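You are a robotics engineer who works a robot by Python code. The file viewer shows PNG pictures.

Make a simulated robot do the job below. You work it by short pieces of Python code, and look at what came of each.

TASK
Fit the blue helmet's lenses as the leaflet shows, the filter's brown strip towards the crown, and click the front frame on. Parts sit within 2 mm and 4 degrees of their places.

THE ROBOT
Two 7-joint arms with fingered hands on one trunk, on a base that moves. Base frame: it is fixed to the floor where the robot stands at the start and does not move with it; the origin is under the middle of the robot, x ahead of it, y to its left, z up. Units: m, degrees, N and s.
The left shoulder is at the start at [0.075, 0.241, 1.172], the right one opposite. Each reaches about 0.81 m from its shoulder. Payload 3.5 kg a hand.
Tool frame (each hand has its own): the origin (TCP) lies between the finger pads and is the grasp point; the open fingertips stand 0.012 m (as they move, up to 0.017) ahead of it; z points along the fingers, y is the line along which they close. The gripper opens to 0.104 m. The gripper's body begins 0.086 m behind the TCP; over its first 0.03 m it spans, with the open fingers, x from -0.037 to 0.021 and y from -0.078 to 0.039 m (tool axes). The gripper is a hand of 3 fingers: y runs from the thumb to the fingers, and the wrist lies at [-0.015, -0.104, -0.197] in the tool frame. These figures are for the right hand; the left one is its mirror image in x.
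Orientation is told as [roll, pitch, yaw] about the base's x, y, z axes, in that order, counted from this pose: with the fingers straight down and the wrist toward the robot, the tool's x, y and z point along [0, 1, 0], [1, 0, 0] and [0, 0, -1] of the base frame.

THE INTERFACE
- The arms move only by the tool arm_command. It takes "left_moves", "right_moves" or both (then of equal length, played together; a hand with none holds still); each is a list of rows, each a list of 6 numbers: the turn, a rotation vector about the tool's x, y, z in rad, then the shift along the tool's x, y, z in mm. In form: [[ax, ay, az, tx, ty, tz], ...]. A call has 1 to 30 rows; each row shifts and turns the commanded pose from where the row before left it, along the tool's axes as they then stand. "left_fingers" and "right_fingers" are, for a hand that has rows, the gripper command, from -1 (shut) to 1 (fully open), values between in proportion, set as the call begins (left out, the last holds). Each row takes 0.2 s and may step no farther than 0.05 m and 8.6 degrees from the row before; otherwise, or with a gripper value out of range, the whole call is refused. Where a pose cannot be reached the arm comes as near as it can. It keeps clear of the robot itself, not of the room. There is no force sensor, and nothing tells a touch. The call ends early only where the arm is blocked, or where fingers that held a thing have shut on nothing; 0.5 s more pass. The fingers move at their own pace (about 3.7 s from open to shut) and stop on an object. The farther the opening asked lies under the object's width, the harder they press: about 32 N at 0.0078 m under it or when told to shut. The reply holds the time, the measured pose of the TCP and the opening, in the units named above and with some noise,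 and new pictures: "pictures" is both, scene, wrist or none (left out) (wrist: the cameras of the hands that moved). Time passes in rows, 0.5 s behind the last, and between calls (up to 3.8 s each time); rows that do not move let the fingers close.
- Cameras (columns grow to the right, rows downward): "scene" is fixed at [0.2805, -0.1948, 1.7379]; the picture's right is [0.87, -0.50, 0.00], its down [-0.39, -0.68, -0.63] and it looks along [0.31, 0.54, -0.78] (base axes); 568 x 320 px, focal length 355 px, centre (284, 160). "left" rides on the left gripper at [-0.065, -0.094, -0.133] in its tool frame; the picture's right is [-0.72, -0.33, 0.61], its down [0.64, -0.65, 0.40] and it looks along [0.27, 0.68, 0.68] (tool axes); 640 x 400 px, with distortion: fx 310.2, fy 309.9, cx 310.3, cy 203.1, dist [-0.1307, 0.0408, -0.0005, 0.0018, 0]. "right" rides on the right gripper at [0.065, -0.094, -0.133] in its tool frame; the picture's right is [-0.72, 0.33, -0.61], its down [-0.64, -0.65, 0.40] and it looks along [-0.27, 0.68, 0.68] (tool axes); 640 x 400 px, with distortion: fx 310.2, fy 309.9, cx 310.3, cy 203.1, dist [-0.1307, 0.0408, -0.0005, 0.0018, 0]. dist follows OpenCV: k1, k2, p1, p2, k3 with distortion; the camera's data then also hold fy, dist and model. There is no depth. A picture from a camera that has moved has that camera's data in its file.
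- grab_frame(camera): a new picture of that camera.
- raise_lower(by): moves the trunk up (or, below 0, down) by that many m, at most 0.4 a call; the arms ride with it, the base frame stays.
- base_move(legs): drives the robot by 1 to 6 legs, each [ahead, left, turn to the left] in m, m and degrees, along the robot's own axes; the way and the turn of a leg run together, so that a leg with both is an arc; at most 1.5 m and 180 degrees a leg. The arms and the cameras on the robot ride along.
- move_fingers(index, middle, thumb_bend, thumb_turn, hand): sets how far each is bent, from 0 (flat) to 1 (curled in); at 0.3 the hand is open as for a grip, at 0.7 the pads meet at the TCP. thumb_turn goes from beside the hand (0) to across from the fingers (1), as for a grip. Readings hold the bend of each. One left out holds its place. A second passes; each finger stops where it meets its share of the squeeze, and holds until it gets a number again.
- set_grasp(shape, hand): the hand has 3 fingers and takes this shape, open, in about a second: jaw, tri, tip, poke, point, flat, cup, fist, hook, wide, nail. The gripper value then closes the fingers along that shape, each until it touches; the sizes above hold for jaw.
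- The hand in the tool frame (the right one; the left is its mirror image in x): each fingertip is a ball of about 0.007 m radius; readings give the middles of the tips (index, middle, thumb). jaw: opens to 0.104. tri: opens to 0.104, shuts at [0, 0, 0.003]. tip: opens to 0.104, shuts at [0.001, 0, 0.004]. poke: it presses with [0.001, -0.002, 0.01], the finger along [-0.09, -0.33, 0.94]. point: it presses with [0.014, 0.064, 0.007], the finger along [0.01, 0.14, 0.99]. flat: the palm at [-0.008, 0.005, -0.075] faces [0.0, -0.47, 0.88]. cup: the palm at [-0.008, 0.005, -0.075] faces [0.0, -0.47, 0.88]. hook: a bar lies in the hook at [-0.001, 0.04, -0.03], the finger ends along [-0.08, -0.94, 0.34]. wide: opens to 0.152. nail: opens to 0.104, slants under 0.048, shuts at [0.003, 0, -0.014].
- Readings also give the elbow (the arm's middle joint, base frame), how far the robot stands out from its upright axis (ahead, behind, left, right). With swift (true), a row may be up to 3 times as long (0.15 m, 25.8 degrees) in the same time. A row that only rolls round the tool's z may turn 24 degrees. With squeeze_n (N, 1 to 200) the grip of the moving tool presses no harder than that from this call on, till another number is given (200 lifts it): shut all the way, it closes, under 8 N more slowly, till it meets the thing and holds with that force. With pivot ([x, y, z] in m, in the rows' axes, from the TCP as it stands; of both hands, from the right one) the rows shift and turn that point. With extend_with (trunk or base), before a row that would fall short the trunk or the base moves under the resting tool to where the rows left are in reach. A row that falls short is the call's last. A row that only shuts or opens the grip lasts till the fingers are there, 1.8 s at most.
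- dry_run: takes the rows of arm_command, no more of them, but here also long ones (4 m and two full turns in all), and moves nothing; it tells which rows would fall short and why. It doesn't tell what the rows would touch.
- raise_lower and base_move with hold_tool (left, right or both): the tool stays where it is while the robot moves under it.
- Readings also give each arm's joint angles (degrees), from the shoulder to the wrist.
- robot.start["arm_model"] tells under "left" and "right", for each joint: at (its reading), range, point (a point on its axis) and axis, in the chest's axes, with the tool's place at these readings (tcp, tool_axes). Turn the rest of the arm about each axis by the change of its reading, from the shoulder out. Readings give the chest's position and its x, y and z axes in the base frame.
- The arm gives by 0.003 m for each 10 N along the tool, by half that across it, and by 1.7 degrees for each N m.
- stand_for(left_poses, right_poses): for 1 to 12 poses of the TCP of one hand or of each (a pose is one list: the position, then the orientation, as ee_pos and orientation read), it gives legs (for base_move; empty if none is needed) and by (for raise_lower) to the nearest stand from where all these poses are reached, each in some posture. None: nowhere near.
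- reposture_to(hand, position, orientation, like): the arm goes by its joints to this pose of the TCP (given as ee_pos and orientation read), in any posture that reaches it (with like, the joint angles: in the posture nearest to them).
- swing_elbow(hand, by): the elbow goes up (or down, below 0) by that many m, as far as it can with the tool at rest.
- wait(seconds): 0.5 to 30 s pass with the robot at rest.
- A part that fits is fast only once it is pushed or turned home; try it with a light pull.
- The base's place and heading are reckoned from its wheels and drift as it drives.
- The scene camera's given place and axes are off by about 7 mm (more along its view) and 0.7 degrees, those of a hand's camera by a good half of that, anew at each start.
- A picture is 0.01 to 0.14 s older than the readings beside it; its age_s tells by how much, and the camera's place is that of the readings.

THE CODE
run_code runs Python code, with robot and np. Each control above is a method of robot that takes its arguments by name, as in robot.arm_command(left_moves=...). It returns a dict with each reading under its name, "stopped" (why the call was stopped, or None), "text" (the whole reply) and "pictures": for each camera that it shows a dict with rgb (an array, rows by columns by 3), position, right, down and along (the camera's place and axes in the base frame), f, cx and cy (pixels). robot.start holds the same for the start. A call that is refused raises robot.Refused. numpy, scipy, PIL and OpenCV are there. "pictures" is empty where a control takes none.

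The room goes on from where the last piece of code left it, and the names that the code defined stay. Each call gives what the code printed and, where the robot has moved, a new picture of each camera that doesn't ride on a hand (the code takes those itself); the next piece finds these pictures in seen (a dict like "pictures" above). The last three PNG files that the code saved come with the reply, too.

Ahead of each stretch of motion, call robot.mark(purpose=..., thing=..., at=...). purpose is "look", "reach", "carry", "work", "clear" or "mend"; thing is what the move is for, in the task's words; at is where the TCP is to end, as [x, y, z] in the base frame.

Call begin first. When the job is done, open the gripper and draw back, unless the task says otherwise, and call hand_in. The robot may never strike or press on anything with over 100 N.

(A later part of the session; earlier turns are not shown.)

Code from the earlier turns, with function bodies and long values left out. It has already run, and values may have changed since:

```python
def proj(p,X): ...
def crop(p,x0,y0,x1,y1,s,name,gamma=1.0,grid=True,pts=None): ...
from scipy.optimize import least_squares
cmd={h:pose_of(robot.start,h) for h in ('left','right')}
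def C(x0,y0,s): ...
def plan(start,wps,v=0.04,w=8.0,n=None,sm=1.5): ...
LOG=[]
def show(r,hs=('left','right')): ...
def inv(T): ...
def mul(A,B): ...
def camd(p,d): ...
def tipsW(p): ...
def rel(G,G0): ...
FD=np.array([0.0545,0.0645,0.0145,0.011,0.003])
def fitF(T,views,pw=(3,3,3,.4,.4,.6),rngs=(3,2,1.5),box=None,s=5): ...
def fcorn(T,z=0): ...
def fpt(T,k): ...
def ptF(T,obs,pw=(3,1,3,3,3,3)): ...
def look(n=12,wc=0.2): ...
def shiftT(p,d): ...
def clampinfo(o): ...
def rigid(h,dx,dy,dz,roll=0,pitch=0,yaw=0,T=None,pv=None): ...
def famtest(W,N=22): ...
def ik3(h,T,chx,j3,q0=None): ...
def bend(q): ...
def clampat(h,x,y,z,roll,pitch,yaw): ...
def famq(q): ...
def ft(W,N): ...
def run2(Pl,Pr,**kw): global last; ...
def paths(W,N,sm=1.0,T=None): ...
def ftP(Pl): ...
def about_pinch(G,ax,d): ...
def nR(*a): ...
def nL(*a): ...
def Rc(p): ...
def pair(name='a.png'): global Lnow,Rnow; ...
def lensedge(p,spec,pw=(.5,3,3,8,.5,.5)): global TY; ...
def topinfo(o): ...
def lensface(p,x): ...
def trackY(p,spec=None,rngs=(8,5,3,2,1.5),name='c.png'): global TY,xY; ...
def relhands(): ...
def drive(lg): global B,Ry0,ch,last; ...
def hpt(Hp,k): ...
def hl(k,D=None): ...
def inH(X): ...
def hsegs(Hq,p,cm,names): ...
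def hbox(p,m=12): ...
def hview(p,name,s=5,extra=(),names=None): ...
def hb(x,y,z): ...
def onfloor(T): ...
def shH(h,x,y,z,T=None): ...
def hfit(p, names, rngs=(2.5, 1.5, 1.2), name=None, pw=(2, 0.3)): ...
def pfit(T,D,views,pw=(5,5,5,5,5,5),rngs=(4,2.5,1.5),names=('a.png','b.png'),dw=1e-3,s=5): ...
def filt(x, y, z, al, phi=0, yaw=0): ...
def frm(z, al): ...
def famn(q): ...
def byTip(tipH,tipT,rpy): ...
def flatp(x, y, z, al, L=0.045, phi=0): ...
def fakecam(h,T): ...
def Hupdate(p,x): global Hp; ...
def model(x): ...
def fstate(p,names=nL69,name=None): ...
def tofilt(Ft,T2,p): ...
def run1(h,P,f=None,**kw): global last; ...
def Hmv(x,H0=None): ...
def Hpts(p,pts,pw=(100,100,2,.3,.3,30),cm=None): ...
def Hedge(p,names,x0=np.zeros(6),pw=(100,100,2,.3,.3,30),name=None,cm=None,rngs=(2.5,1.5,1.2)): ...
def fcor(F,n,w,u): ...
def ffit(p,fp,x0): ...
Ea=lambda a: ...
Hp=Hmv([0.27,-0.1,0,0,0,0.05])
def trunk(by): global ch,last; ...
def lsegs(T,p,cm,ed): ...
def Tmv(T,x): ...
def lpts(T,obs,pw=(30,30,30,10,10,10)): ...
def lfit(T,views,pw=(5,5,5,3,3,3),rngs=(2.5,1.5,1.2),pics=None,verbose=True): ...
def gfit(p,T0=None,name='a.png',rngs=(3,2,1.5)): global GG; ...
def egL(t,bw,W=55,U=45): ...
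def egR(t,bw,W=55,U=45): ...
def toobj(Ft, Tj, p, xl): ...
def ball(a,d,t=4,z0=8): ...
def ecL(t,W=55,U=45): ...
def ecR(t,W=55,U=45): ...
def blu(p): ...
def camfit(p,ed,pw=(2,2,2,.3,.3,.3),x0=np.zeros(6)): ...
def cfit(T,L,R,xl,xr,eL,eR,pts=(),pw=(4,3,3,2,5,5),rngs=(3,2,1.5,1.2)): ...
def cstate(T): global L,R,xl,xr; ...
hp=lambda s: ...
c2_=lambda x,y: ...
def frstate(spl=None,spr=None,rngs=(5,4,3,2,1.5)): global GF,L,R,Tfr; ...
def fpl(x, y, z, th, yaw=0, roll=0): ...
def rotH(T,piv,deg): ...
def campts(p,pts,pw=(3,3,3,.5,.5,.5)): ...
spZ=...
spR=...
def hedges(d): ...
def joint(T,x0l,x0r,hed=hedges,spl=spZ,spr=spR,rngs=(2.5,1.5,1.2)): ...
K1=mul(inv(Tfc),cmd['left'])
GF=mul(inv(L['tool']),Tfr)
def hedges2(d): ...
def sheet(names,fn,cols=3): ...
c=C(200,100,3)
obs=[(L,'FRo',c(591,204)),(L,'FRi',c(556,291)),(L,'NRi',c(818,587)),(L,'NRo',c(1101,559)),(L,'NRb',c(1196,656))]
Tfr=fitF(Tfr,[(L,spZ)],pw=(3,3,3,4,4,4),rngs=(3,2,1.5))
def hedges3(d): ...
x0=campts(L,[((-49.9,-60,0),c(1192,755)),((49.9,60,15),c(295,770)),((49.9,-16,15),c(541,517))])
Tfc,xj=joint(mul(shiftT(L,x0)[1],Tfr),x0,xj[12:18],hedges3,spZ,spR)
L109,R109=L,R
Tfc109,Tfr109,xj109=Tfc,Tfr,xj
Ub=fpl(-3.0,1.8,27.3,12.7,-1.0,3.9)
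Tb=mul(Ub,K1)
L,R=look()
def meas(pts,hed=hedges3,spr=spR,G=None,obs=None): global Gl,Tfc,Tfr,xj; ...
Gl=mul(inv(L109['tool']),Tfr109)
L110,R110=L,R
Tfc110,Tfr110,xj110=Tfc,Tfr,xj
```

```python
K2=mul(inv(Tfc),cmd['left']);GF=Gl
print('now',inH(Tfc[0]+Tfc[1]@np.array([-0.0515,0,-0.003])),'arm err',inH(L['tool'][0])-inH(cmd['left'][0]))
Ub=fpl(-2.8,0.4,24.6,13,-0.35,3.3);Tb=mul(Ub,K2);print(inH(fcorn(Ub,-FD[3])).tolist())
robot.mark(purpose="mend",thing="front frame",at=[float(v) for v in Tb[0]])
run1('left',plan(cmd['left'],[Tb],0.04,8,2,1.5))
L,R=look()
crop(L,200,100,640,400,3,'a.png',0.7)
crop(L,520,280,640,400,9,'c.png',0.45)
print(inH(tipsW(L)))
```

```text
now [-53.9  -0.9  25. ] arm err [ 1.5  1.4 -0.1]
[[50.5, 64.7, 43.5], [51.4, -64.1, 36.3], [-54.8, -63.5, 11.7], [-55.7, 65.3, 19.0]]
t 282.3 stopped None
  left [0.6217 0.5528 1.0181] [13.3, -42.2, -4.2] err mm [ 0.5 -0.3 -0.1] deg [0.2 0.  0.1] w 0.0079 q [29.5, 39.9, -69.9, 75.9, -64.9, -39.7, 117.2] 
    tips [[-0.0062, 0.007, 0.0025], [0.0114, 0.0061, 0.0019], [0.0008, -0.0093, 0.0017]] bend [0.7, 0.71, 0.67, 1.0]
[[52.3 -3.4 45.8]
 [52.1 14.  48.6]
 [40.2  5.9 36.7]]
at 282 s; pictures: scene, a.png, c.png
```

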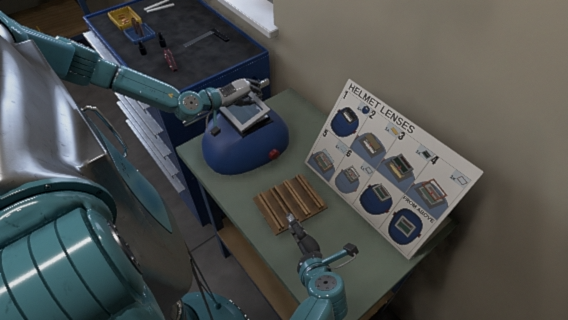

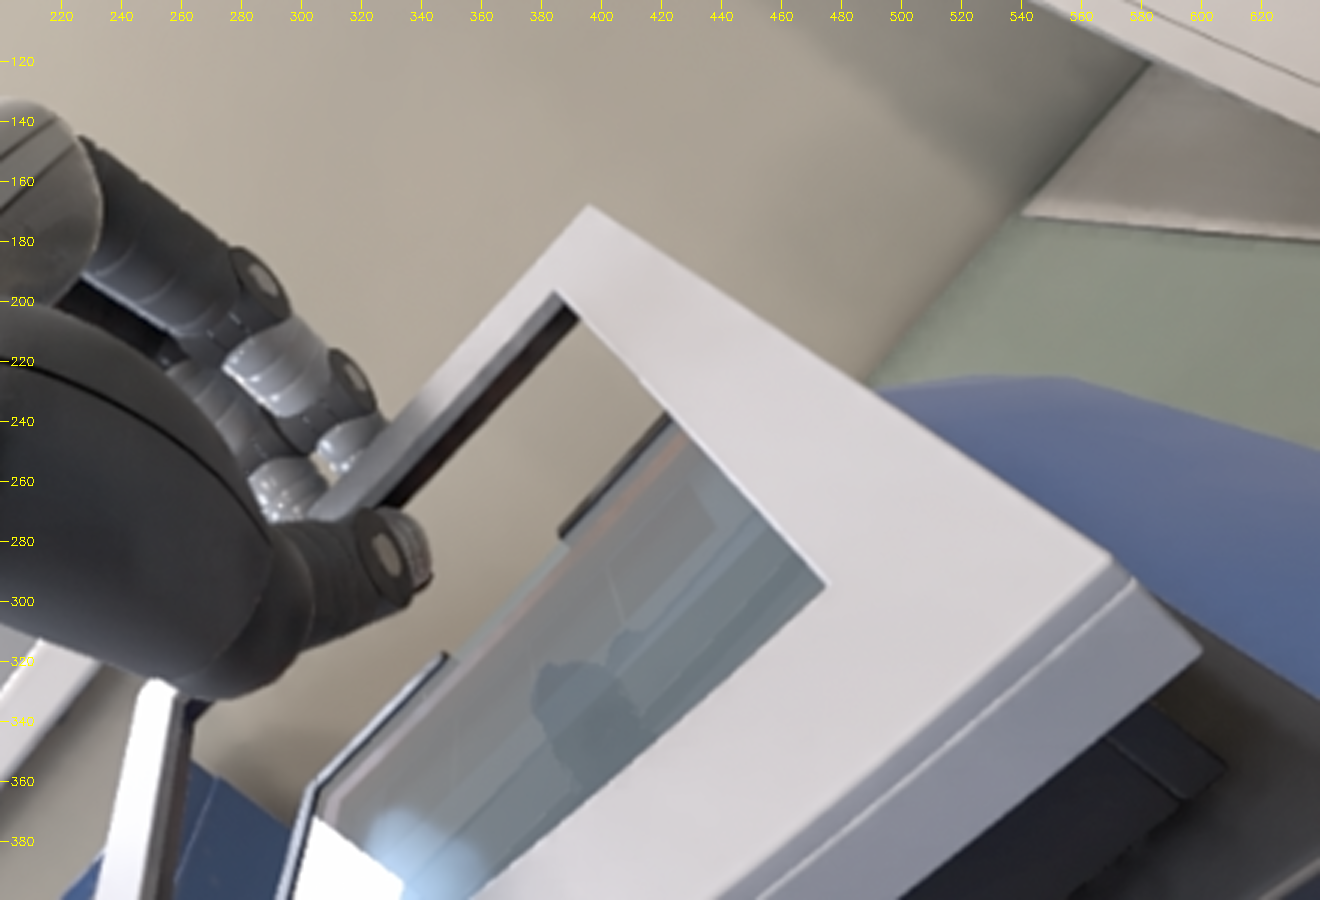

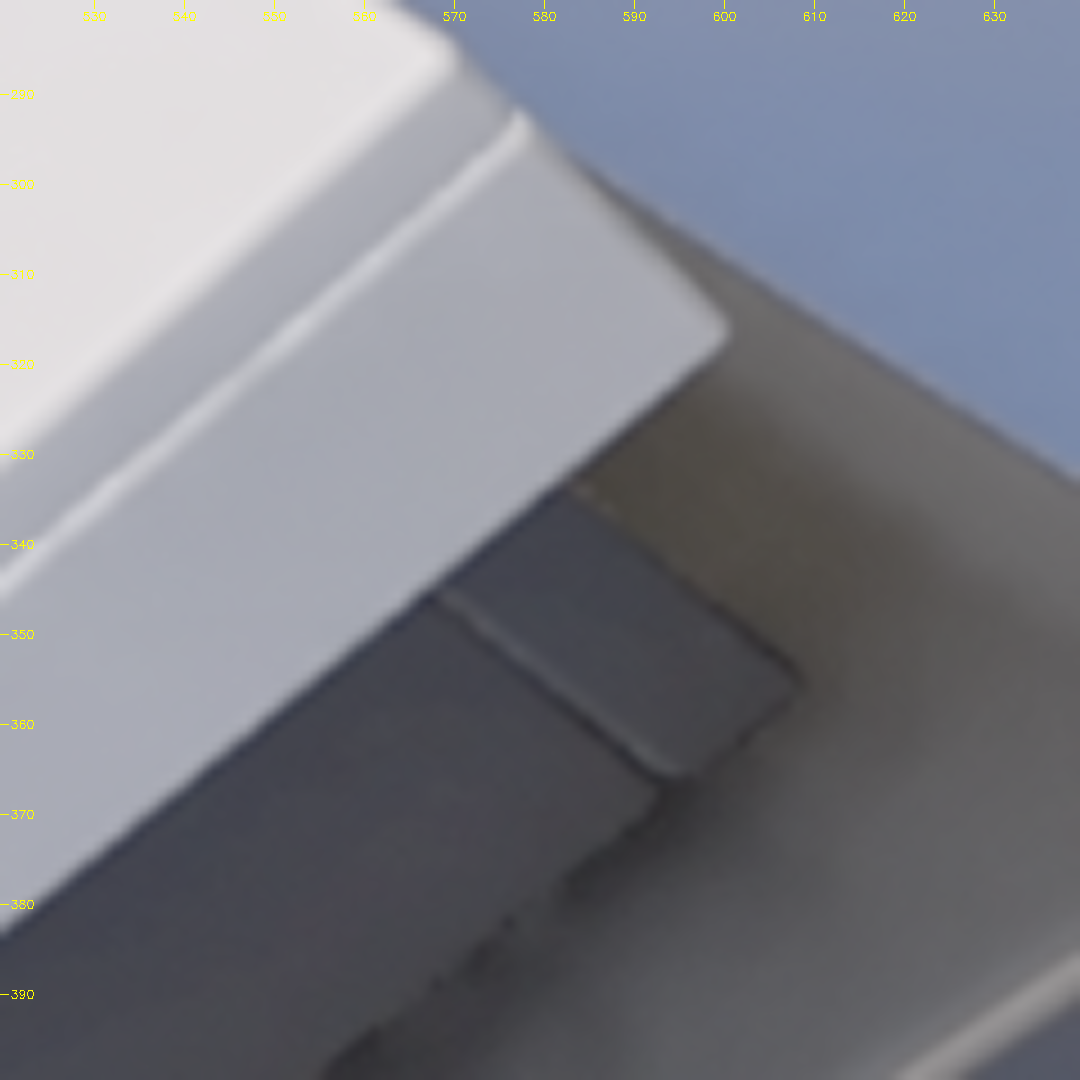

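```python
meas([((-49.9,-60,0),c(1229,766)),((49.9,60,15),c(310,783)),((49.9,-16,15),c(557,528))])
L111,R111=L,R;Tfc111,Tfr111,xj111=Tfc,Tfr,xj
# direct measure: wall corner & seam in the frame's own coordinates (plane x=-49.9 of holder)
def ray(cm,uv):
    f=lambda q:proj(cm,cm['position']+cm['along']+q[0]*cm['right']+q[1]*cm['down'])[0]-np.array(uv)
    q=least_squares(f,[0.5,0.3]).x;return cm['along']+q[0]*cm['right']+q[1]*cm['down']
def onx(cm,uv,x):
    o=(cm['position']-Hp[0])@Hp[1]*1e3;d=ray(cm,uv)@Hp[1];return o+d*(x-o[0])/d[0]
c9_=C(520,280,9)
for p,x,T,pts in [(L110,xj110,Tfc110,[(575,487),(808,706),(420,608),(680,812)]),(L111,xj111,Tfc111,[(578,470),(808,680),(432,592),(675,783)])]:
    cm=camd(p,x[6:12]);print(inH(cm['position']),[onx(cm,c9_(*q),-49.9).round(2).tolist() for q in pts],inH(fpt(T,'NRb')))
```

```text
LtoF:56/-0.10/0.10 LtiF:42/0.20/0.10 LtoR:90/0.00/0.10 LtiR:44/0.10/0.10 LtiL:6/-0.01/0.00 LtiN:68/0.20/0.10 LtoN:72/-0.20/0.00 LboN:52/0.10/0.00
[-0.14 -0.21 -0.23 -0.25 -0.34  0.4   0.    0.    0.    0.    0.    0.  ] [0.15 0.05 0.08 0.1  0.08 0.09]
tips [[56.8, -4.7, -5.6], [57.2, 12.8, -3.6], [42.9, 4.3, -12.1]]
in hand [-0.14 -0.21 -0.23 -0.25 -0.34  0.4 ]
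raw [[50.7, 66.0, 42.3], [52.2, -62.9, 36.6], [-53.7, -63.0, 11.1], [-55.2, 65.9, 16.7]]
left pts [-0.01 -2.46 -1.03 -0.56 -0.17 -0.15] [-0.  -0.1 -0.2  0.3  0.3 -0.1]
LtoF:56/-0.09/0.05 LtiF:42/0.21/0.10 LtoR:90/-0.01/0.10 LtiR:44/0.01/0.09 LtiL:6/0.01/0.00 LtiN:68/0.20/0.10 LtoN:72/-0.20/0.01 LboN:52/0.09/0.00 RtoF:5/-0.08/0.11 RtiF:2/0.47/0.45 RtoR:35/0.13/0.02 RboR:6/-0.28/0.10 RboR:5/-0.00/0.30 RtiR:22/0.71/0.10 RtoN:1/-1.06/0.00 RtiN:6/0.04/0.10 RtoL:11/-0.21/0.00 RtiL:9/0.88/0.00 0:28/0.13/0.20 1:21/0.38/0.10 2:15/0.08/0.09 3:23/-0.09/0.10 4:3/0.15/0.00 5:9/-0.09/0.10 6:3/-0.31/0.10 0:20/-0.07/0.10 1:30/0.18/0.15 2:3/0.10/0.10 3:3/0.03/0.00 4:7/-0.31/0.10
[ 0.8  -0.51  0.51  0.73  0.24 -0.45  0.17 -3.06 -0.55 -0.37  0.06  0.75  3.34 -2.77 -3.54 -0.45  0.    0.06  0.63 -0.15  0.23] [0.23 0.19 0.29 0.12 0.2  0.17]
[[ 49.9  64.5  44.2]
 [ 51.9 -64.3  37.2]
 [-54.2 -64.6  12.4]
 [-56.3  64.2  19.5]]
zyx [  0.19 -13.11   3.22]
[-111.   -62.5   68.5] [[-49.9, -60.38, 7.7], [-49.9, -59.62, -0.24], [-49.9, -55.97, 7.98], [-49.9, -55.85, -0.34]] [-53.3 -64.6  11.1]
[-112.   -60.4   70.4] [[-49.9, -60.22, 8.13], [-49.9, -59.69, 0.2], [-49.9, -55.84, 8.25], [-49.9, -55.83, 0.26]] [-54.2 -64.6  12.4]
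at 282 s; pictures: a.png, b.png
```

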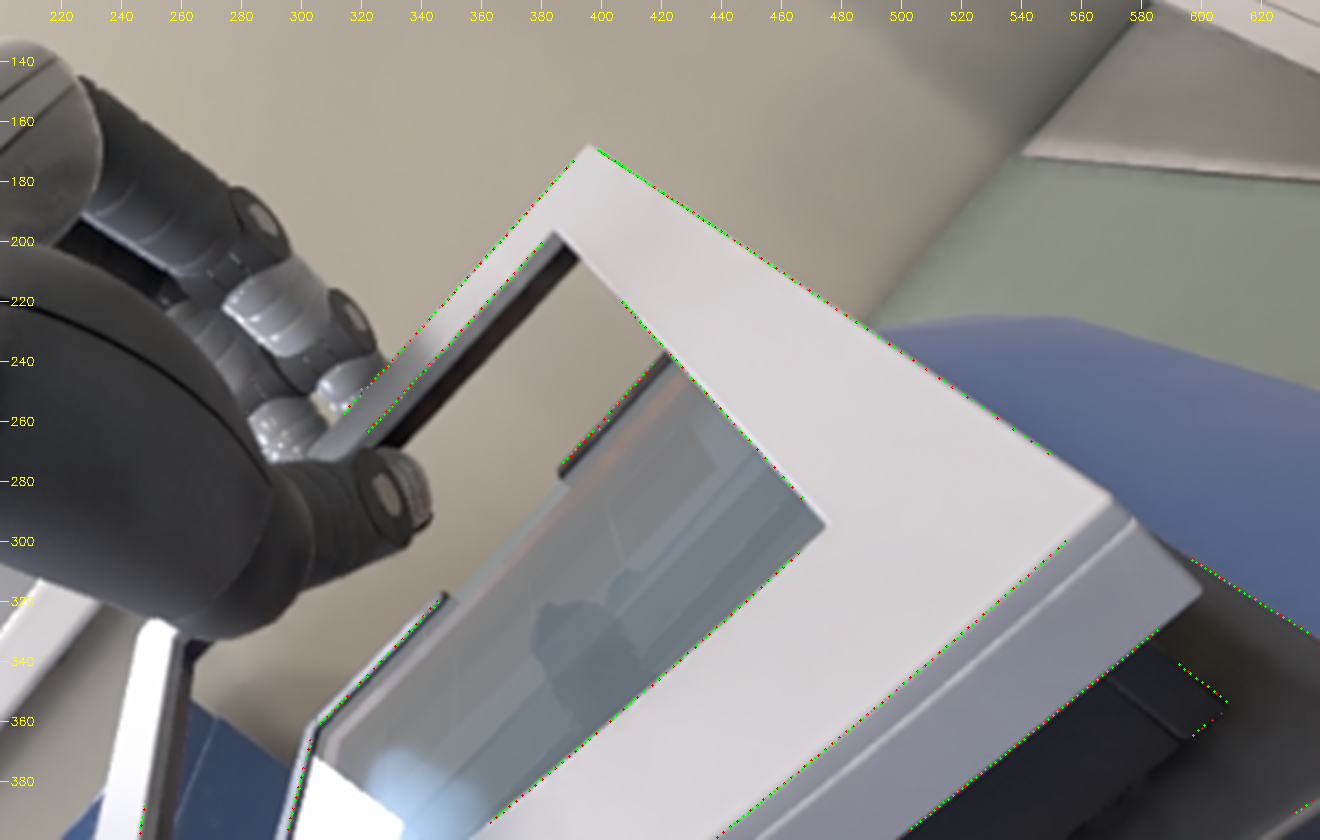

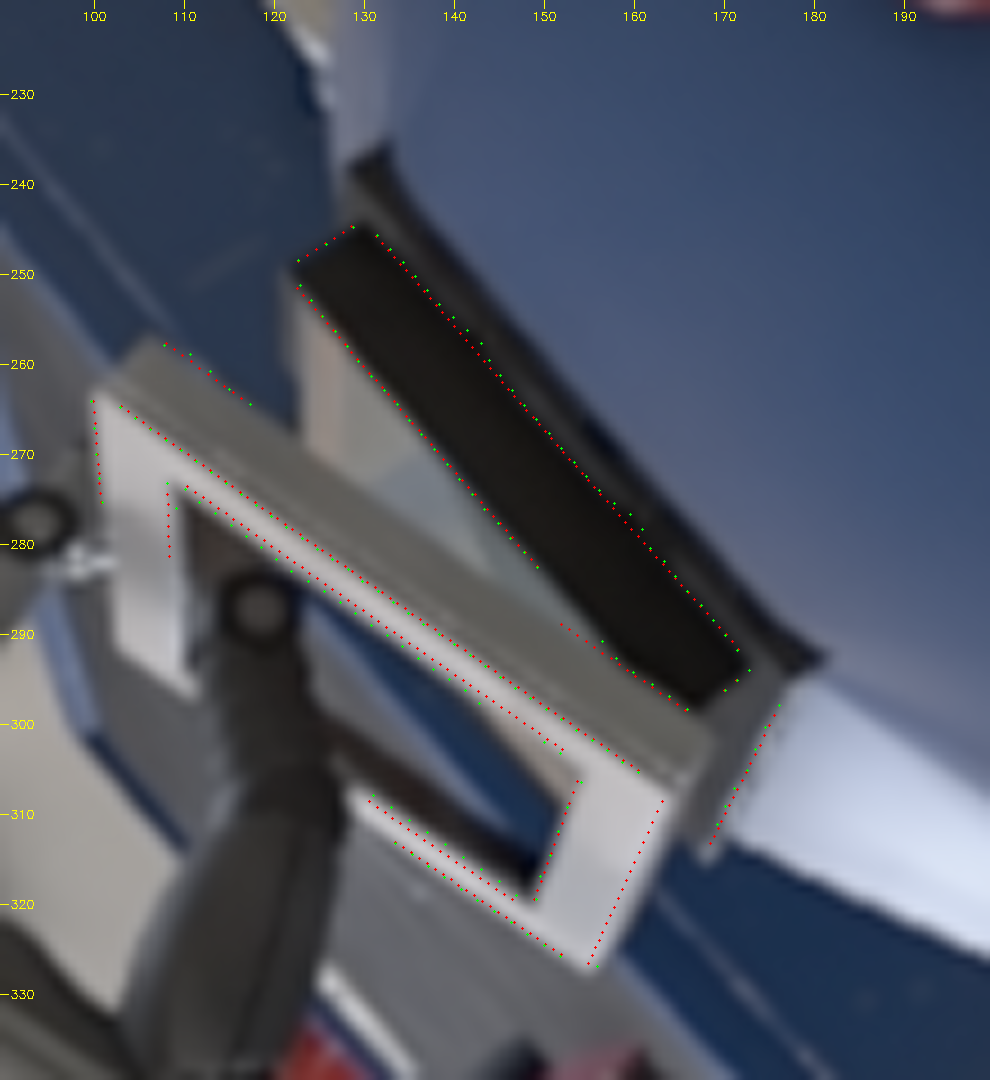

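```python
GF=Gl
Ua=fpl(-2.8,1.05,22.6,13,-0.6,2.0);Ub=fpl(-2.8,1.6,20,13,-0.78,0.2);Uc=fpl(-2.6,1.7,18.3,13,-0.85,0)
Ta,Tb,Tc=[mul(U,K2) for U in (Ua,Ub,Uc)]
for U in (Ua,Ub,Uc): print(inH(fcorn(U,-FD[3])).tolist())
robot.mark(purpose="carry",thing="front frame",at=[float(v) for v in Tc[0]])
run1('left',plan(cmd['left'],[Ta],0.04,8,2,1.5)+plan(Ta,[Tb],0.04,8,2,1.5)+[Tc])
L,R=look()
crop(L,200,100,640,400,3,'a.png',0.7)
crop(R,90,220,200,340,9,'b.png',0.7)
crop(L,520,280,640,400,9,'c.png',0.45)
print(inH(tipsW(L)))
```

```text
[[51.1, 64.7, 40.1], [50.8, -64.2, 35.7], [-55.4, -63.1, 11.2], [-55.1, 65.8, 15.5]]
[[51.8, 64.7, 35.5], [50.1, -64.3, 35.1], [-56.1, -62.9, 10.5], [-54.4, 66.1, 11.0]]
[[52.1, 64.6, 33.6], [50.2, -64.4, 33.6], [-56.0, -62.8, 9.1], [-54.1, 66.2, 9.1]]
t 283.8 stopped None
  left [0.6217 0.5526 1.0122] [8.8, -42.8, -2.8] err mm [ 0.3 -0.7  0.4] deg [ 0.1 -0.  -0.3] w 0.0079 q [30.3, 39.8, -71.8, 73.0, -69.9, -38.3, 126.7] 
    tips [[-0.0062, 0.007, 0.0025], [0.0114, 0.0061, 0.0019], [0.0008, -0.0093, 0.0017]] bend [0.7, 0.71, 0.67, 1.0]
[[52.  -4.7 39.4]
 [52.2 12.9 41.2]
 [40.2  4.4 29.7]]
at 284 s; pictures: scene, a.png, b.png, c.png
```

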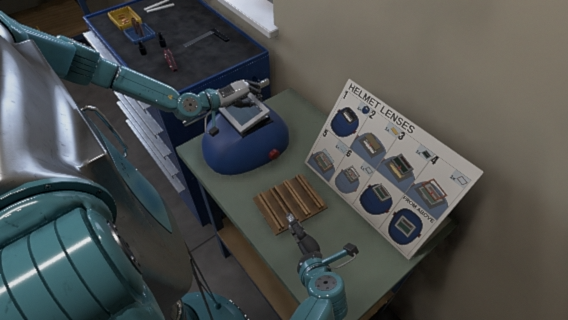

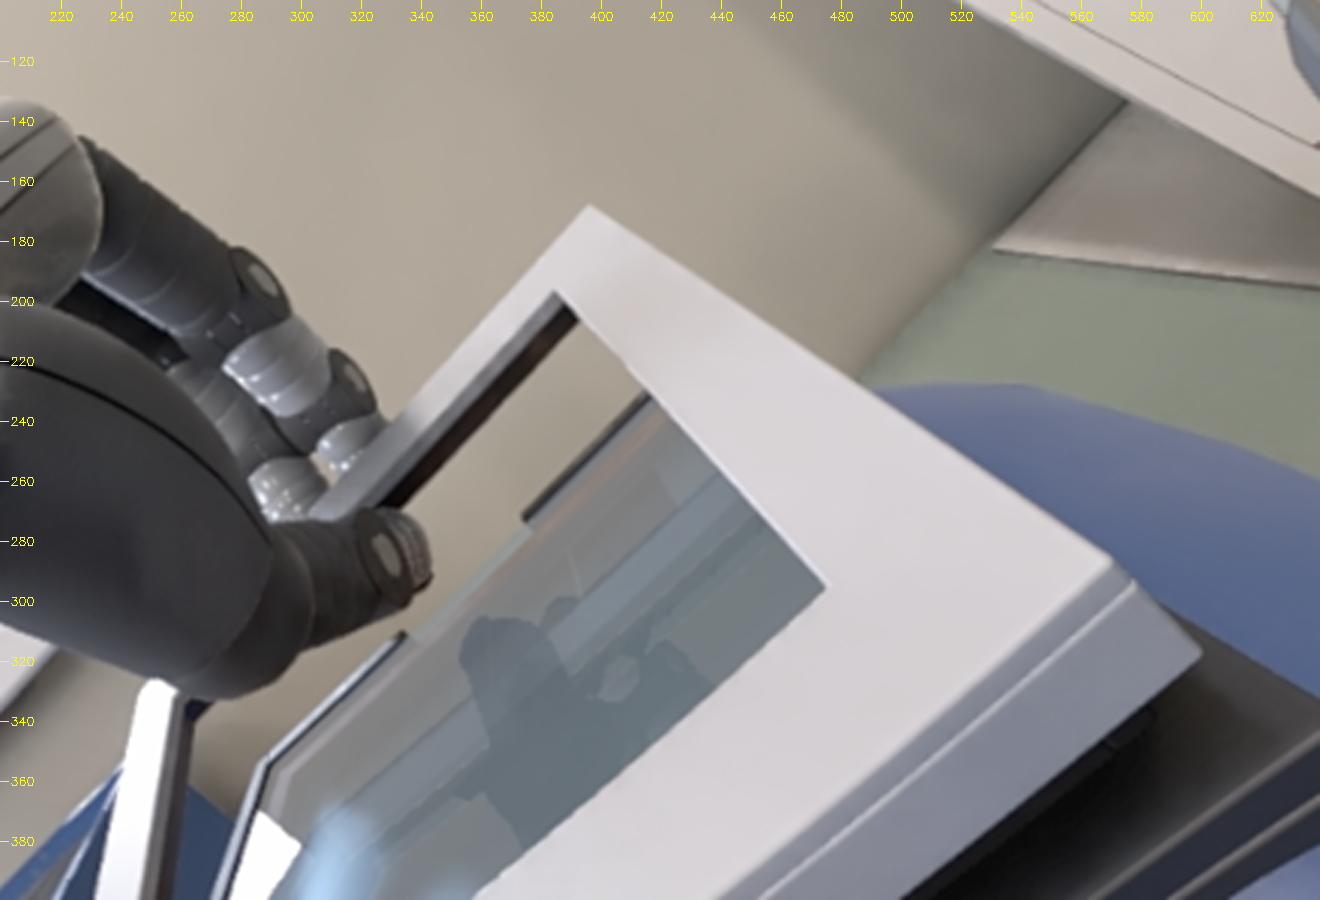

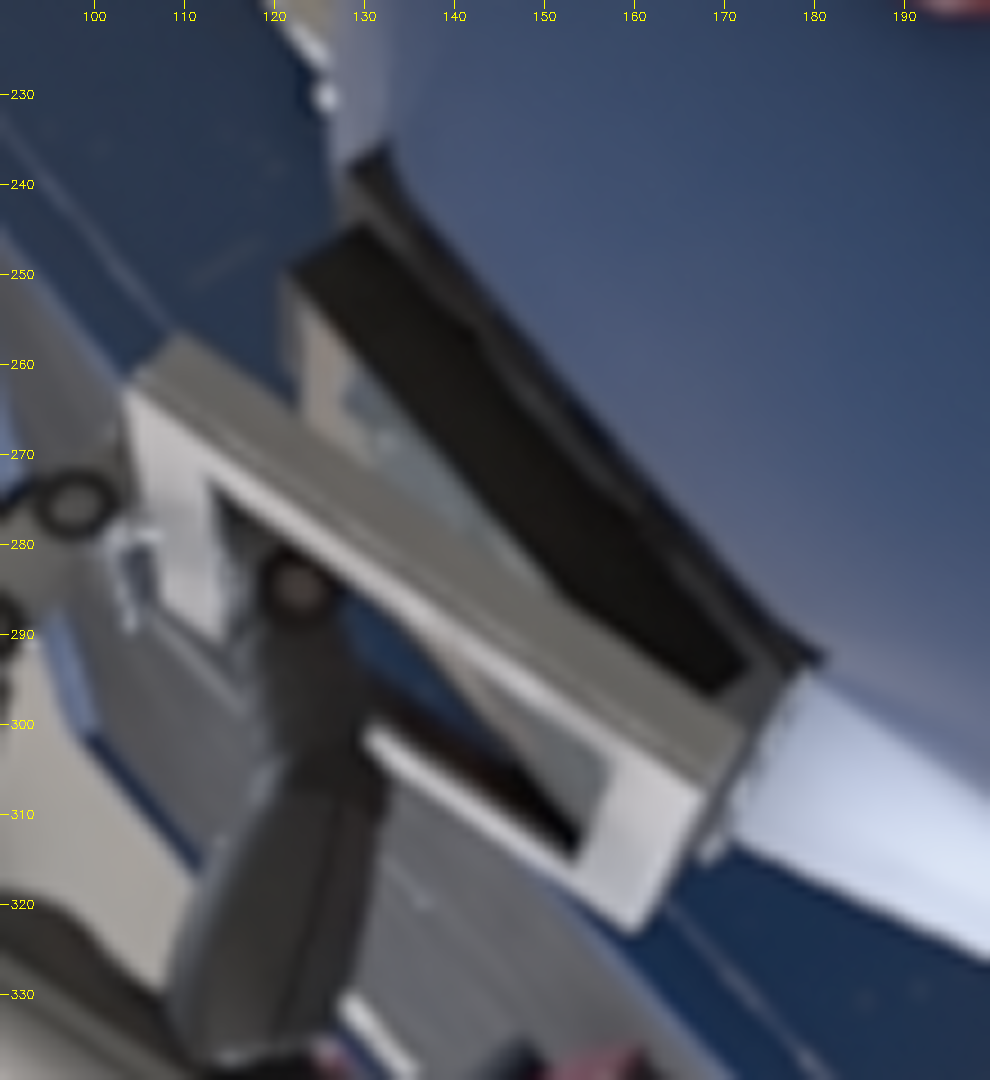

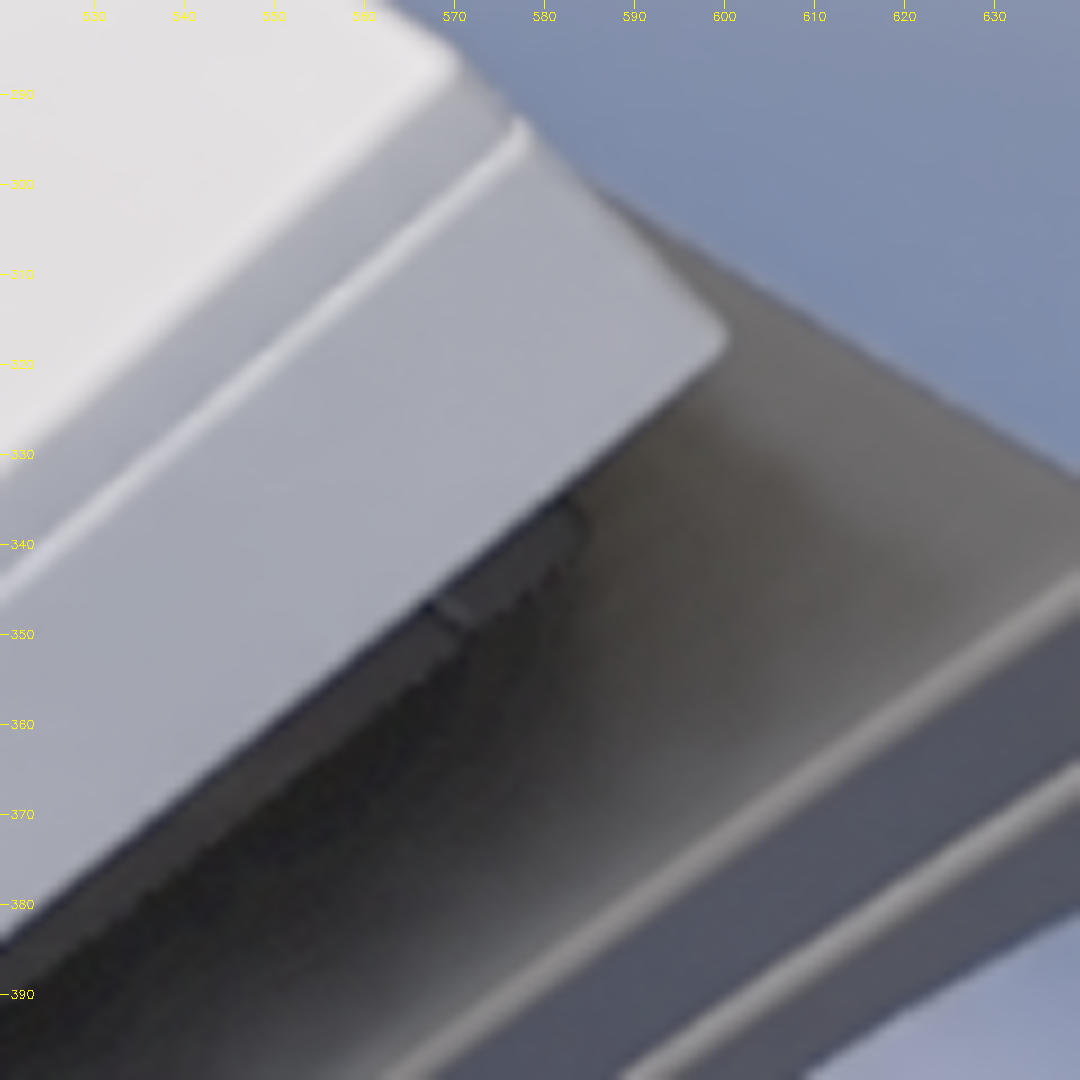

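```python
def hedges4(d):
    hz=14.3+d[0];a=49.9+d[1];b=60+d[1];fa=56.7+d[2];fb=66.8+d[2]
    eL=[((a,19,hz),(a,57,hz)),((a,-18,hz),(a,-42,hz)),((47,b,hz),(20,b,hz)),((-45,-fb,0),(-53,-fb,0)),((-fa,-63,0),(-fa,-52,0))]
    eR=[((46,-b,hz),(-15,-b,hz)),((46,-b,0),(-46,-b,0)),((a,-b,2),(a,-b,12)),((-a,-b,1),(-a,-b,6)),((-fa,-55,0),(-fa,55,0))]
    return eL,eR
meas([((-49.9,-60,0),c9_(592,530)),((49.9,60,15),c(256,763)),((49.9,-16,15),c(521,513))],hedges4)
L112,R112=L,R;Tfc112,Tfr112,xj112=Tfc,Tfr,xj
print('now',inH(Tfc[0]+Tfc[1]@np.array([-0.0515,0,-0.003])),'arm err',inH(L['tool'][0])-inH(cmd['left'][0]))
print(inH(tipsW(L)), inH((lambda S_:S_[0]+tipsW(L)@S_[1].T)(mul(Tfc,inv(Tfr)))))
crop(R,60,240,150,350,10,'c.png',0.5)
```

```text
LtoF:55/-0.10/0.10 LtiF:42/0.20/0.09 LtoR:90/0.00/0.10 LtiR:44/0.10/0.10 LtiL:6/-0.02/0.00 LtiN:68/0.20/0.10 LtoN:72/-0.20/0.01 LboN:51/0.10/0.00
[-0.04  0.05 -0.01 -0.02 -0.03 -0.07  0.    0.    0.    0.    0.    0.  ] [0.15 0.05 0.08 0.1  0.08 0.08]
tips [[56.8, -4.7, -5.6], [57.3, 12.8, -3.6], [42.9, 4.3, -12.1]]
in hand [-0.04  0.05 -0.01 -0.02 -0.03 -0.07]
raw [[52.3, 64.4, 31.8], [50.2, -64.5, 33.7], [-55.8, -63.1, 8.1], [-53.6, 65.9, 6.2]]
left pts [ 0.68 -0.78 -1.21 -0.27 -0.19 -0.35] [ 0.1 -0.1  0.3 -0.  -0.4  0.2]
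LtoF:56/-0.10/0.01 LtiF:42/0.19/0.00 LtoR:90/-0.00/0.10 LtiR:44/0.00/0.10 LtiL:6/0.02/0.00 LtiN:68/0.19/0.09 LtoN:72/-0.20/0.01 LboN:51/0.11/0.00 RtoF:4/-0.23/0.06 RtiF:3/0.73/0.42 RtoR:35/-0.01/0.09 RboR:8/-0.18/0.05 RboR:5/-0.11/0.10 RtiR:22/0.67/0.11 RtoN:7/-0.91/0.14 RtiN:5/0.23/0.05 RtoL:11/-0.12/0.01 RtiL:9/1.16/0.10 0:28/0.11/0.20 1:21/0.21/0.10 2:16/-0.03/0.10 3:17/0.00/0.00 4:5/0.07/0.10 0:20/-0.09/0.10 1:29/0.22/0.10 2:3/0.19/0.10 3:3/-0.10/0.00 4:7/-0.08/0.13
[-0.16 -0.12  1.06  0.89  0.27 -0.33  0.51 -1.43 -1.63 -0.22 -0.07  0.64  2.63 -1.33 -2.05 -0.3  -0.02  0.11  0.57 -0.11 -0.04] [0.3  0.28 0.27 0.12 0.2  0.18]
[[ 50.4  63.7  33. ]
 [ 48.7 -65.3  33.5]
 [-57.3 -64.    8.3]
 [-55.6  65.    7.8]]
zyx [ -0.7  -13.38  -0.25]
now [-55.6   0.5  17.3] arm err [ 0.1 -0.5 -0.4]
[[52.  -4.7 39.4]
 [52.2 12.9 41.2]
 [40.2  4.4 29.7]] [[50.3 -5.5 39.8]
 [50.5 12.  41.8]
 [38.5  3.6 30.3]]
at 284 s; pictures: a.png, b.png, c.png
```

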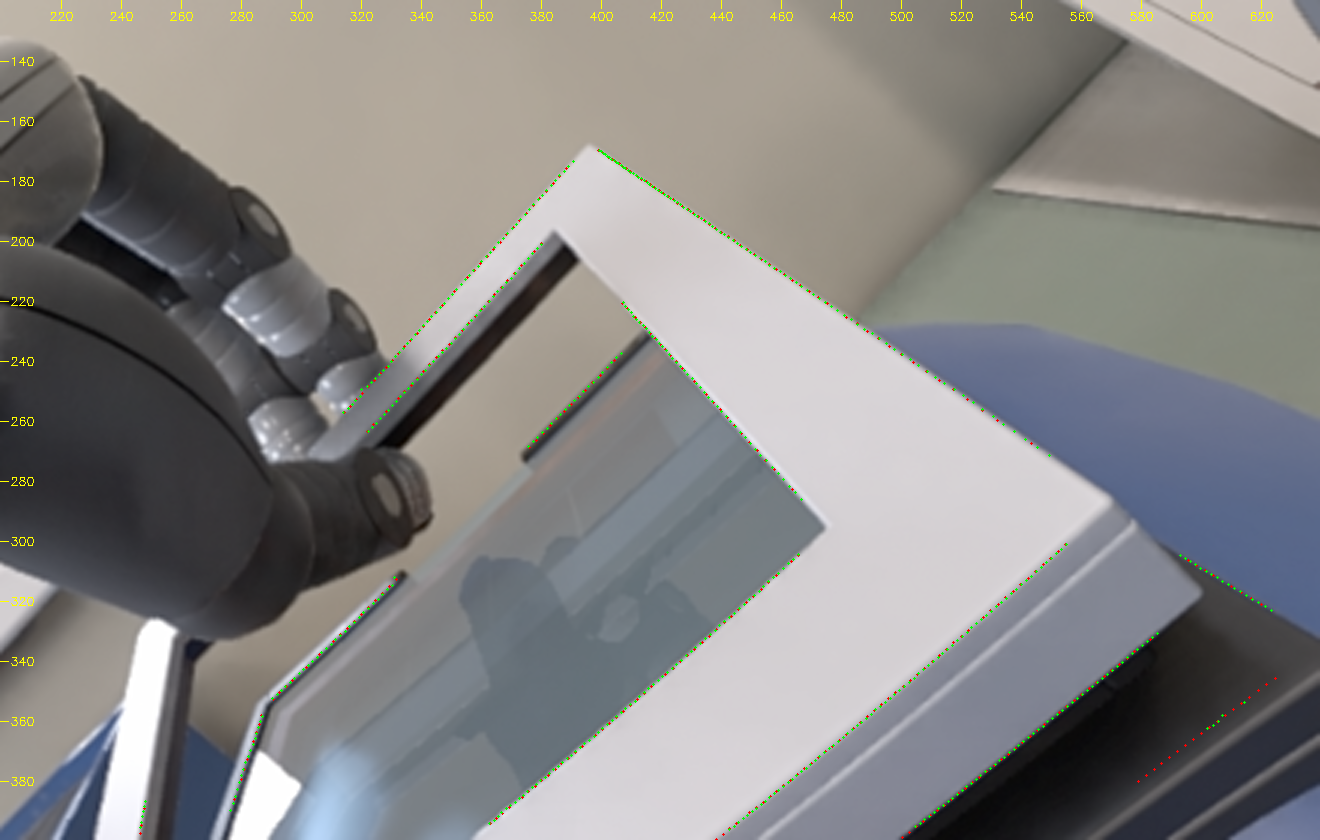

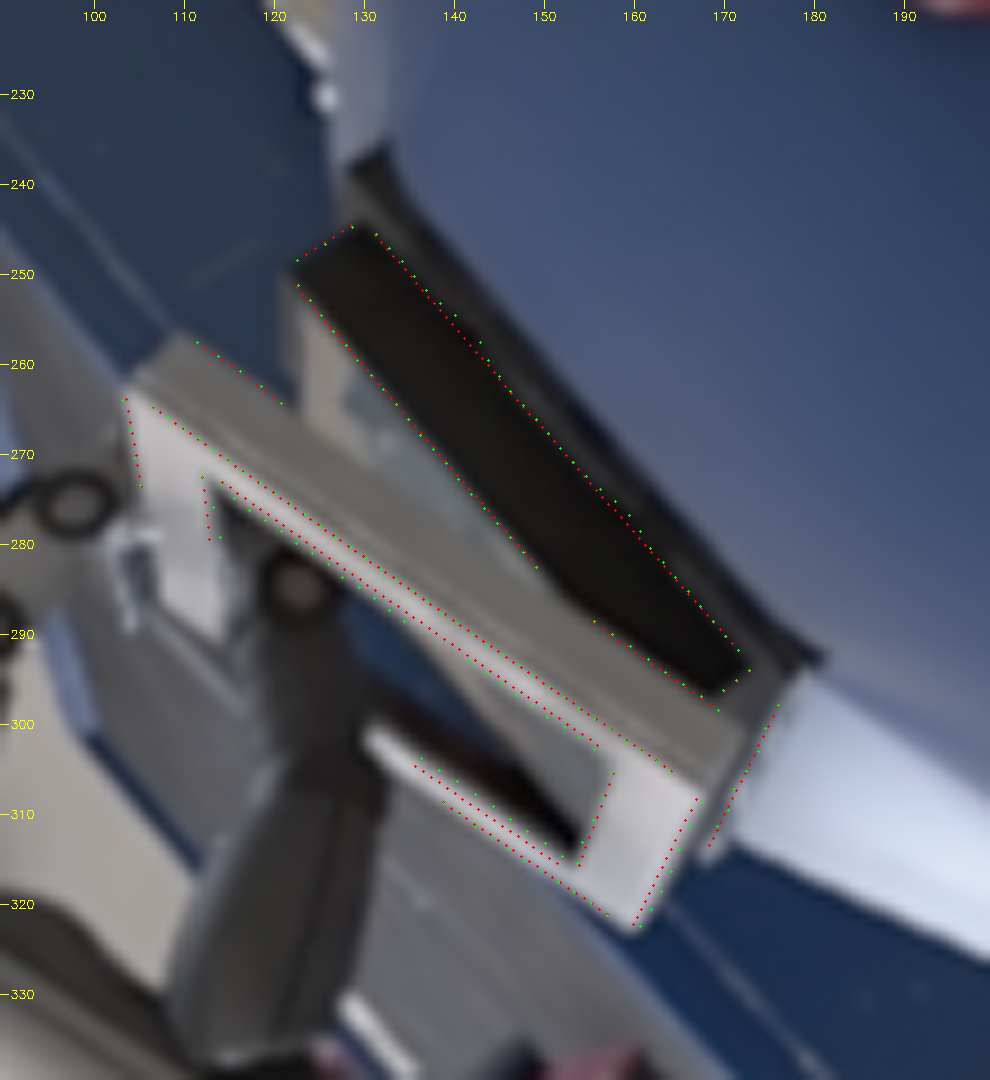

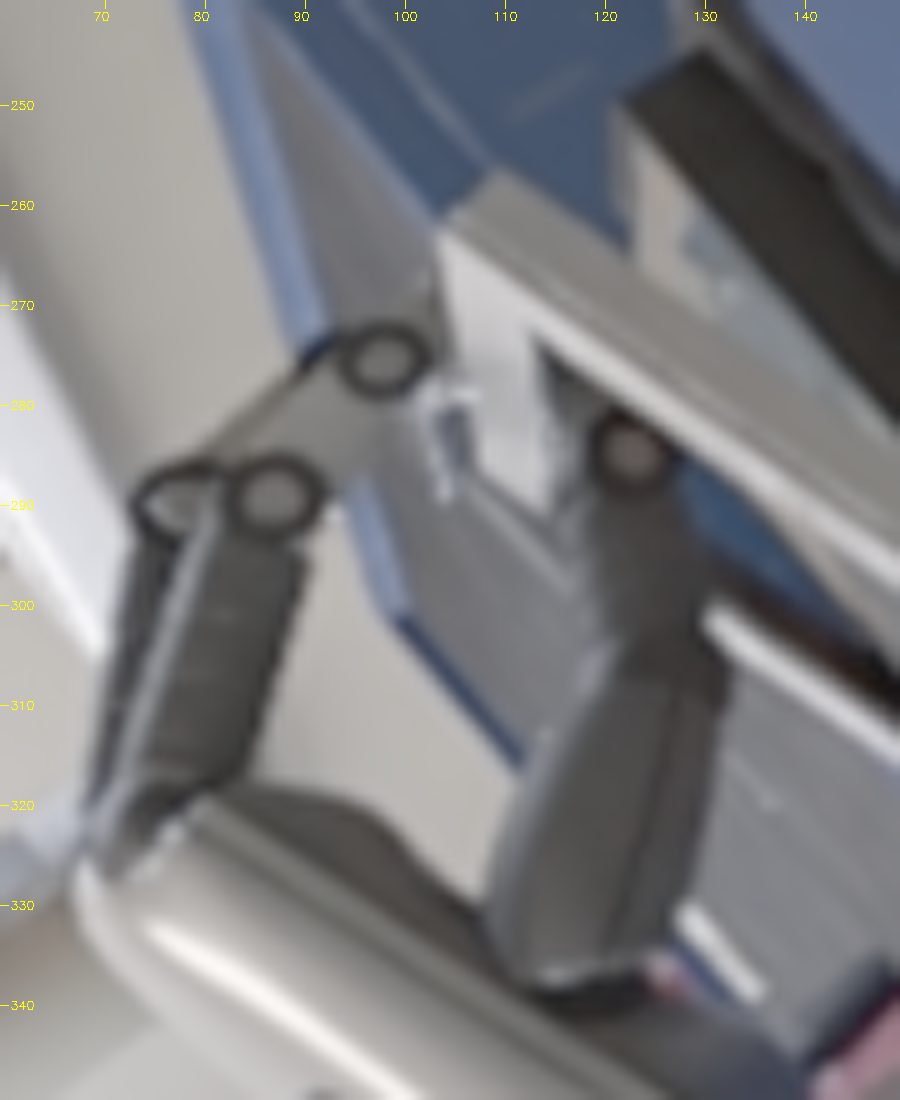

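```python
K3=mul(inv(Tfc112),cmd['left'])
Ub=fpl(-2.3,0.3,15.0,12,-0.15,0);Tb=mul(Ub,K3);print(inH(fcorn(Ub,-FD[3])).tolist(),inH(Tb[0]+L['tips']@Tb[1].T).tolist())
robot.mark(purpose="carry",thing="front frame",at=[float(v) for v in Tb[0]])
run1('left',plan(cmd['left'],[Tb],0.04,8,3,1.5))
L,R=look();L113,R113=L,R
Tfr=fitF(mul(L['tool'],Gl),[(L,spZ)],pw=(3,3,3,4,4,4),rngs=(4,3,2,1.5));d_=rel(mul(inv(L['tool']),Tfr),Gl);print(d_,inH(fcorn(Tfr,-FD[3])).tolist());Tfr113=Tfr
crop(L,200,100,640,400,3,'a.png',0.7)
crop(R,90,220,200,340,9,'b.png',0.7)
print(inH(tipsW(L)))
```

```text
[[51.9, 64.5, 28.4], [51.5, -64.5, 28.4], [-55.1, -64.2, 5.8], [-54.7, 64.8, 5.8]] [[54.3, -3.3, 34.9], [54.3, 14.2, 36.7], [42.1, 5.6, 25.5]]
t 284.7 stopped None
  left [0.624  0.5538 1.0068] [8.9, -41.7, -2.4] err mm [ 0.6 -0.6 -0.2] deg [ 0.1 -0.3 -0.4] w 0.0079 q [30.7, 39.1, -71.6, 72.0, -68.2, -37.5, 125.2] 
    tips [[-0.0062, 0.007, 0.0025], [0.0114, 0.0061, 0.0019], [0.0008, -0.0093, 0.0017]] bend [0.71, 0.71, 0.67, 1.0]
LtoF:55/-0.10/0.10 LtiF:42/0.20/0.10 LtoR:90/-0.00/0.10 LtiR:44/0.10/0.05 LtiL:6/0.00/0.00 LtiN:68/0.10/0.10 LtoN:73/-0.20/0.00 LboN:52/0.09/0.00
[ 0.02 -0.13  0.12  0.39  0.18  0.12  0.    0.    0.    0.    0.    0.  ] [0.15 0.05 0.08 0.1  0.08 0.09]
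tips [[56.8, -4.7, -5.5], [57.3, 12.8, -3.6], [43.0, 4.3, -12.1]]
[ 0.02 -0.13  0.12  0.39  0.18  0.12] [[54.4, 65.2, 28.1], [53.8, -63.8, 28.7], [-52.7, -63.5, 5.4], [-52.1, 65.5, 4.9]]
[[55.  -4.1 35. ]
 [55.2 13.5 36.9]
 [43.   5.  25.6]]
at 285 s; pictures: scene, a.png, b.png
```

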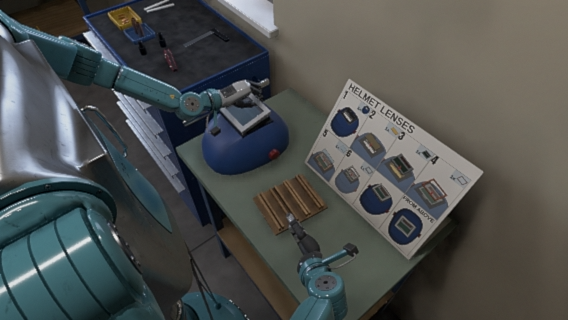

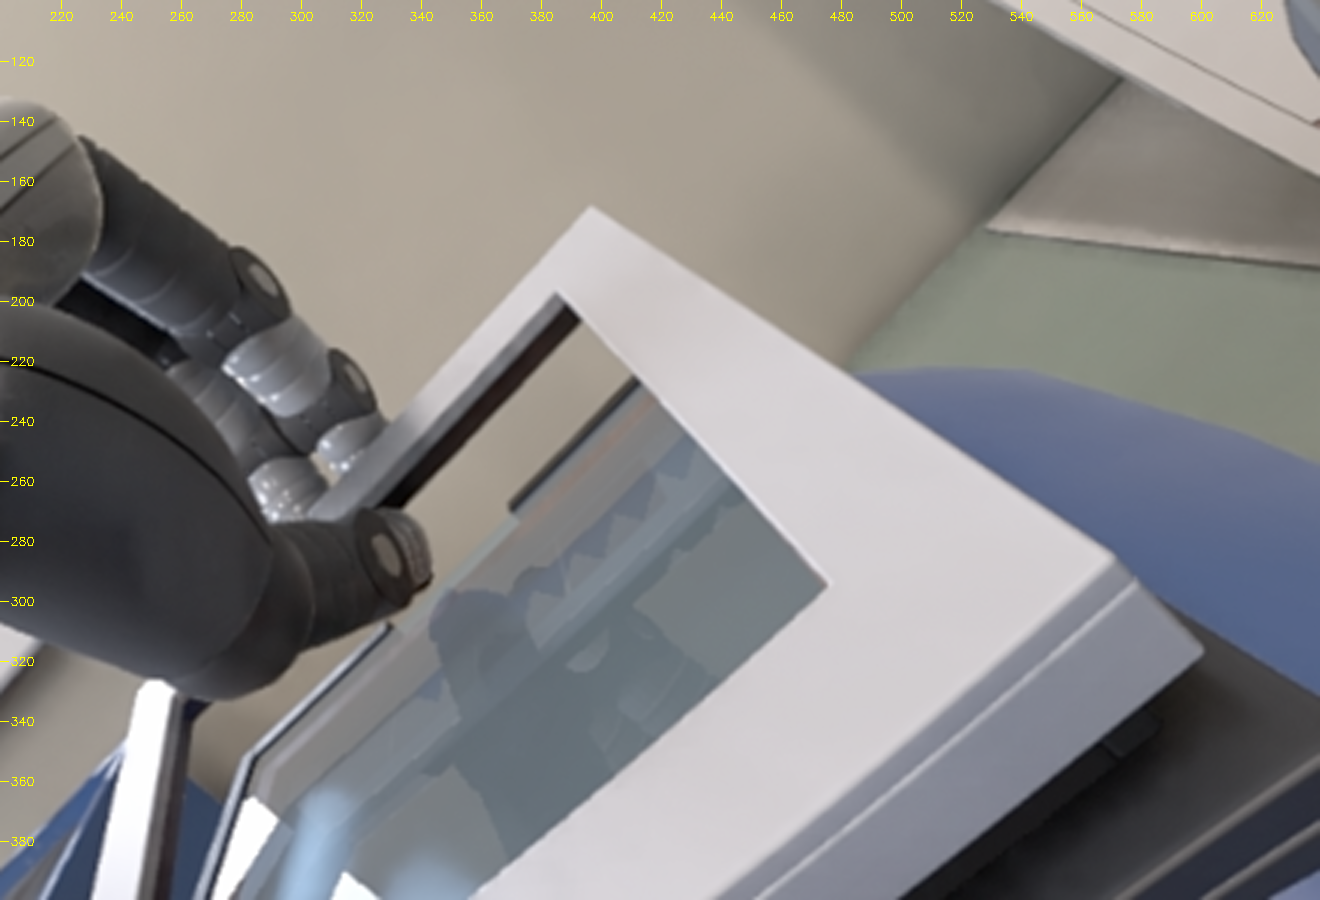

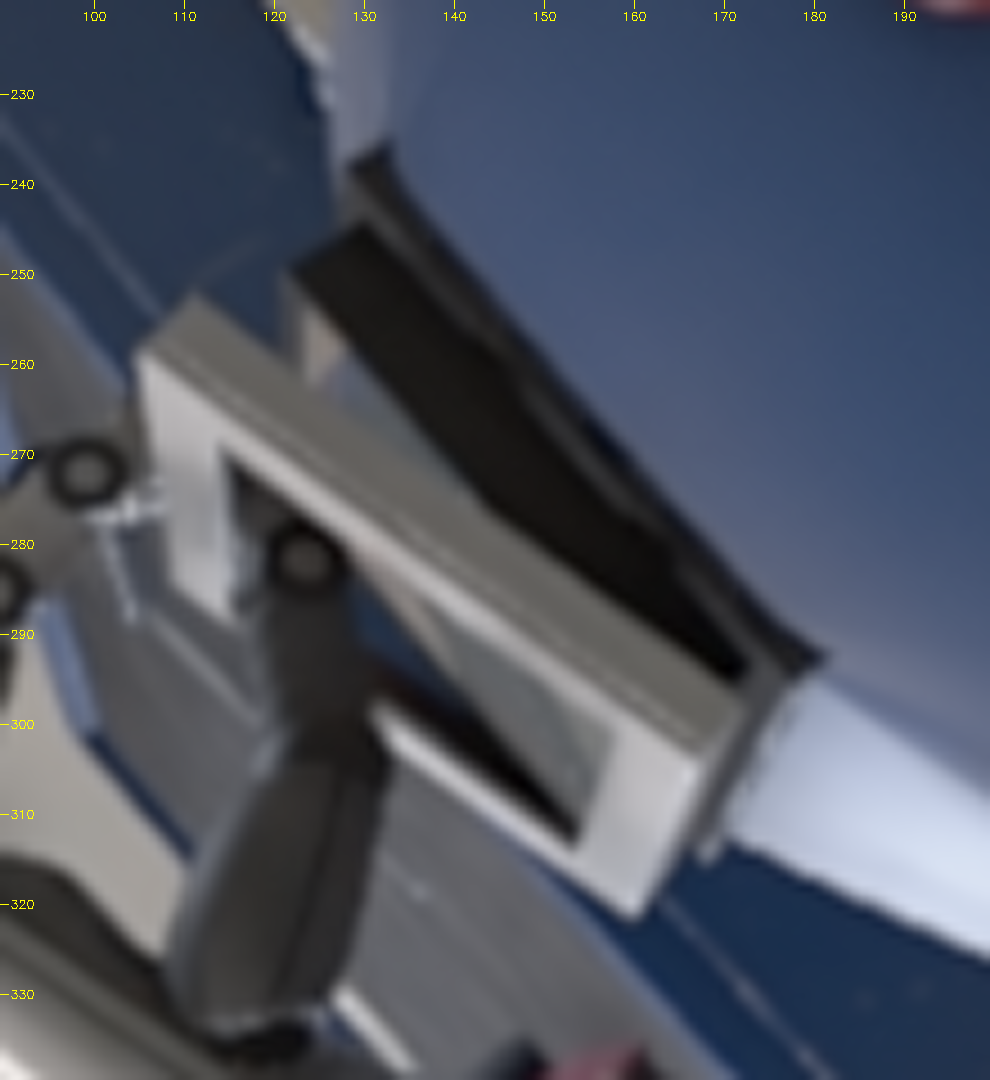

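```python
r=robot.move_fingers(index=0.5,middle=0.5,hand='left');last=r;LOG.append((r,dict(cmd)));show(r,['left'])
L,R=look();L114,R114=L,R
crop(L,200,100,640,400,3,'a.png',0.7)
crop(R,70,220,200,350,8,'b.png',0.6)
print(inH(tipsW(L)))
```

```text
t 286.0 stopped None
  left [0.6235 0.5543 1.0066] [8.9, -41.7, -2.2] err mm [ 0.1 -0.1 -0.4] deg [ 0.1 -0.3 -0.2] w 0.0158 q [30.6, 39.1, -71.6, 72.0, -68.2, -37.5, 125.1] 
    tips [[-0.0061, 0.0206, 0.0017], [0.0111, 0.02, 0.002], [0.0003, -0.0097, 0.0018]] bend [0.61, 0.62, 0.65, 1.0]
[[64.1 -5.3 44.5]
 [65.1 11.8 45.9]
 [42.3  4.9 25.1]]
at 286 s; pictures: scene, a.png, b.png
```

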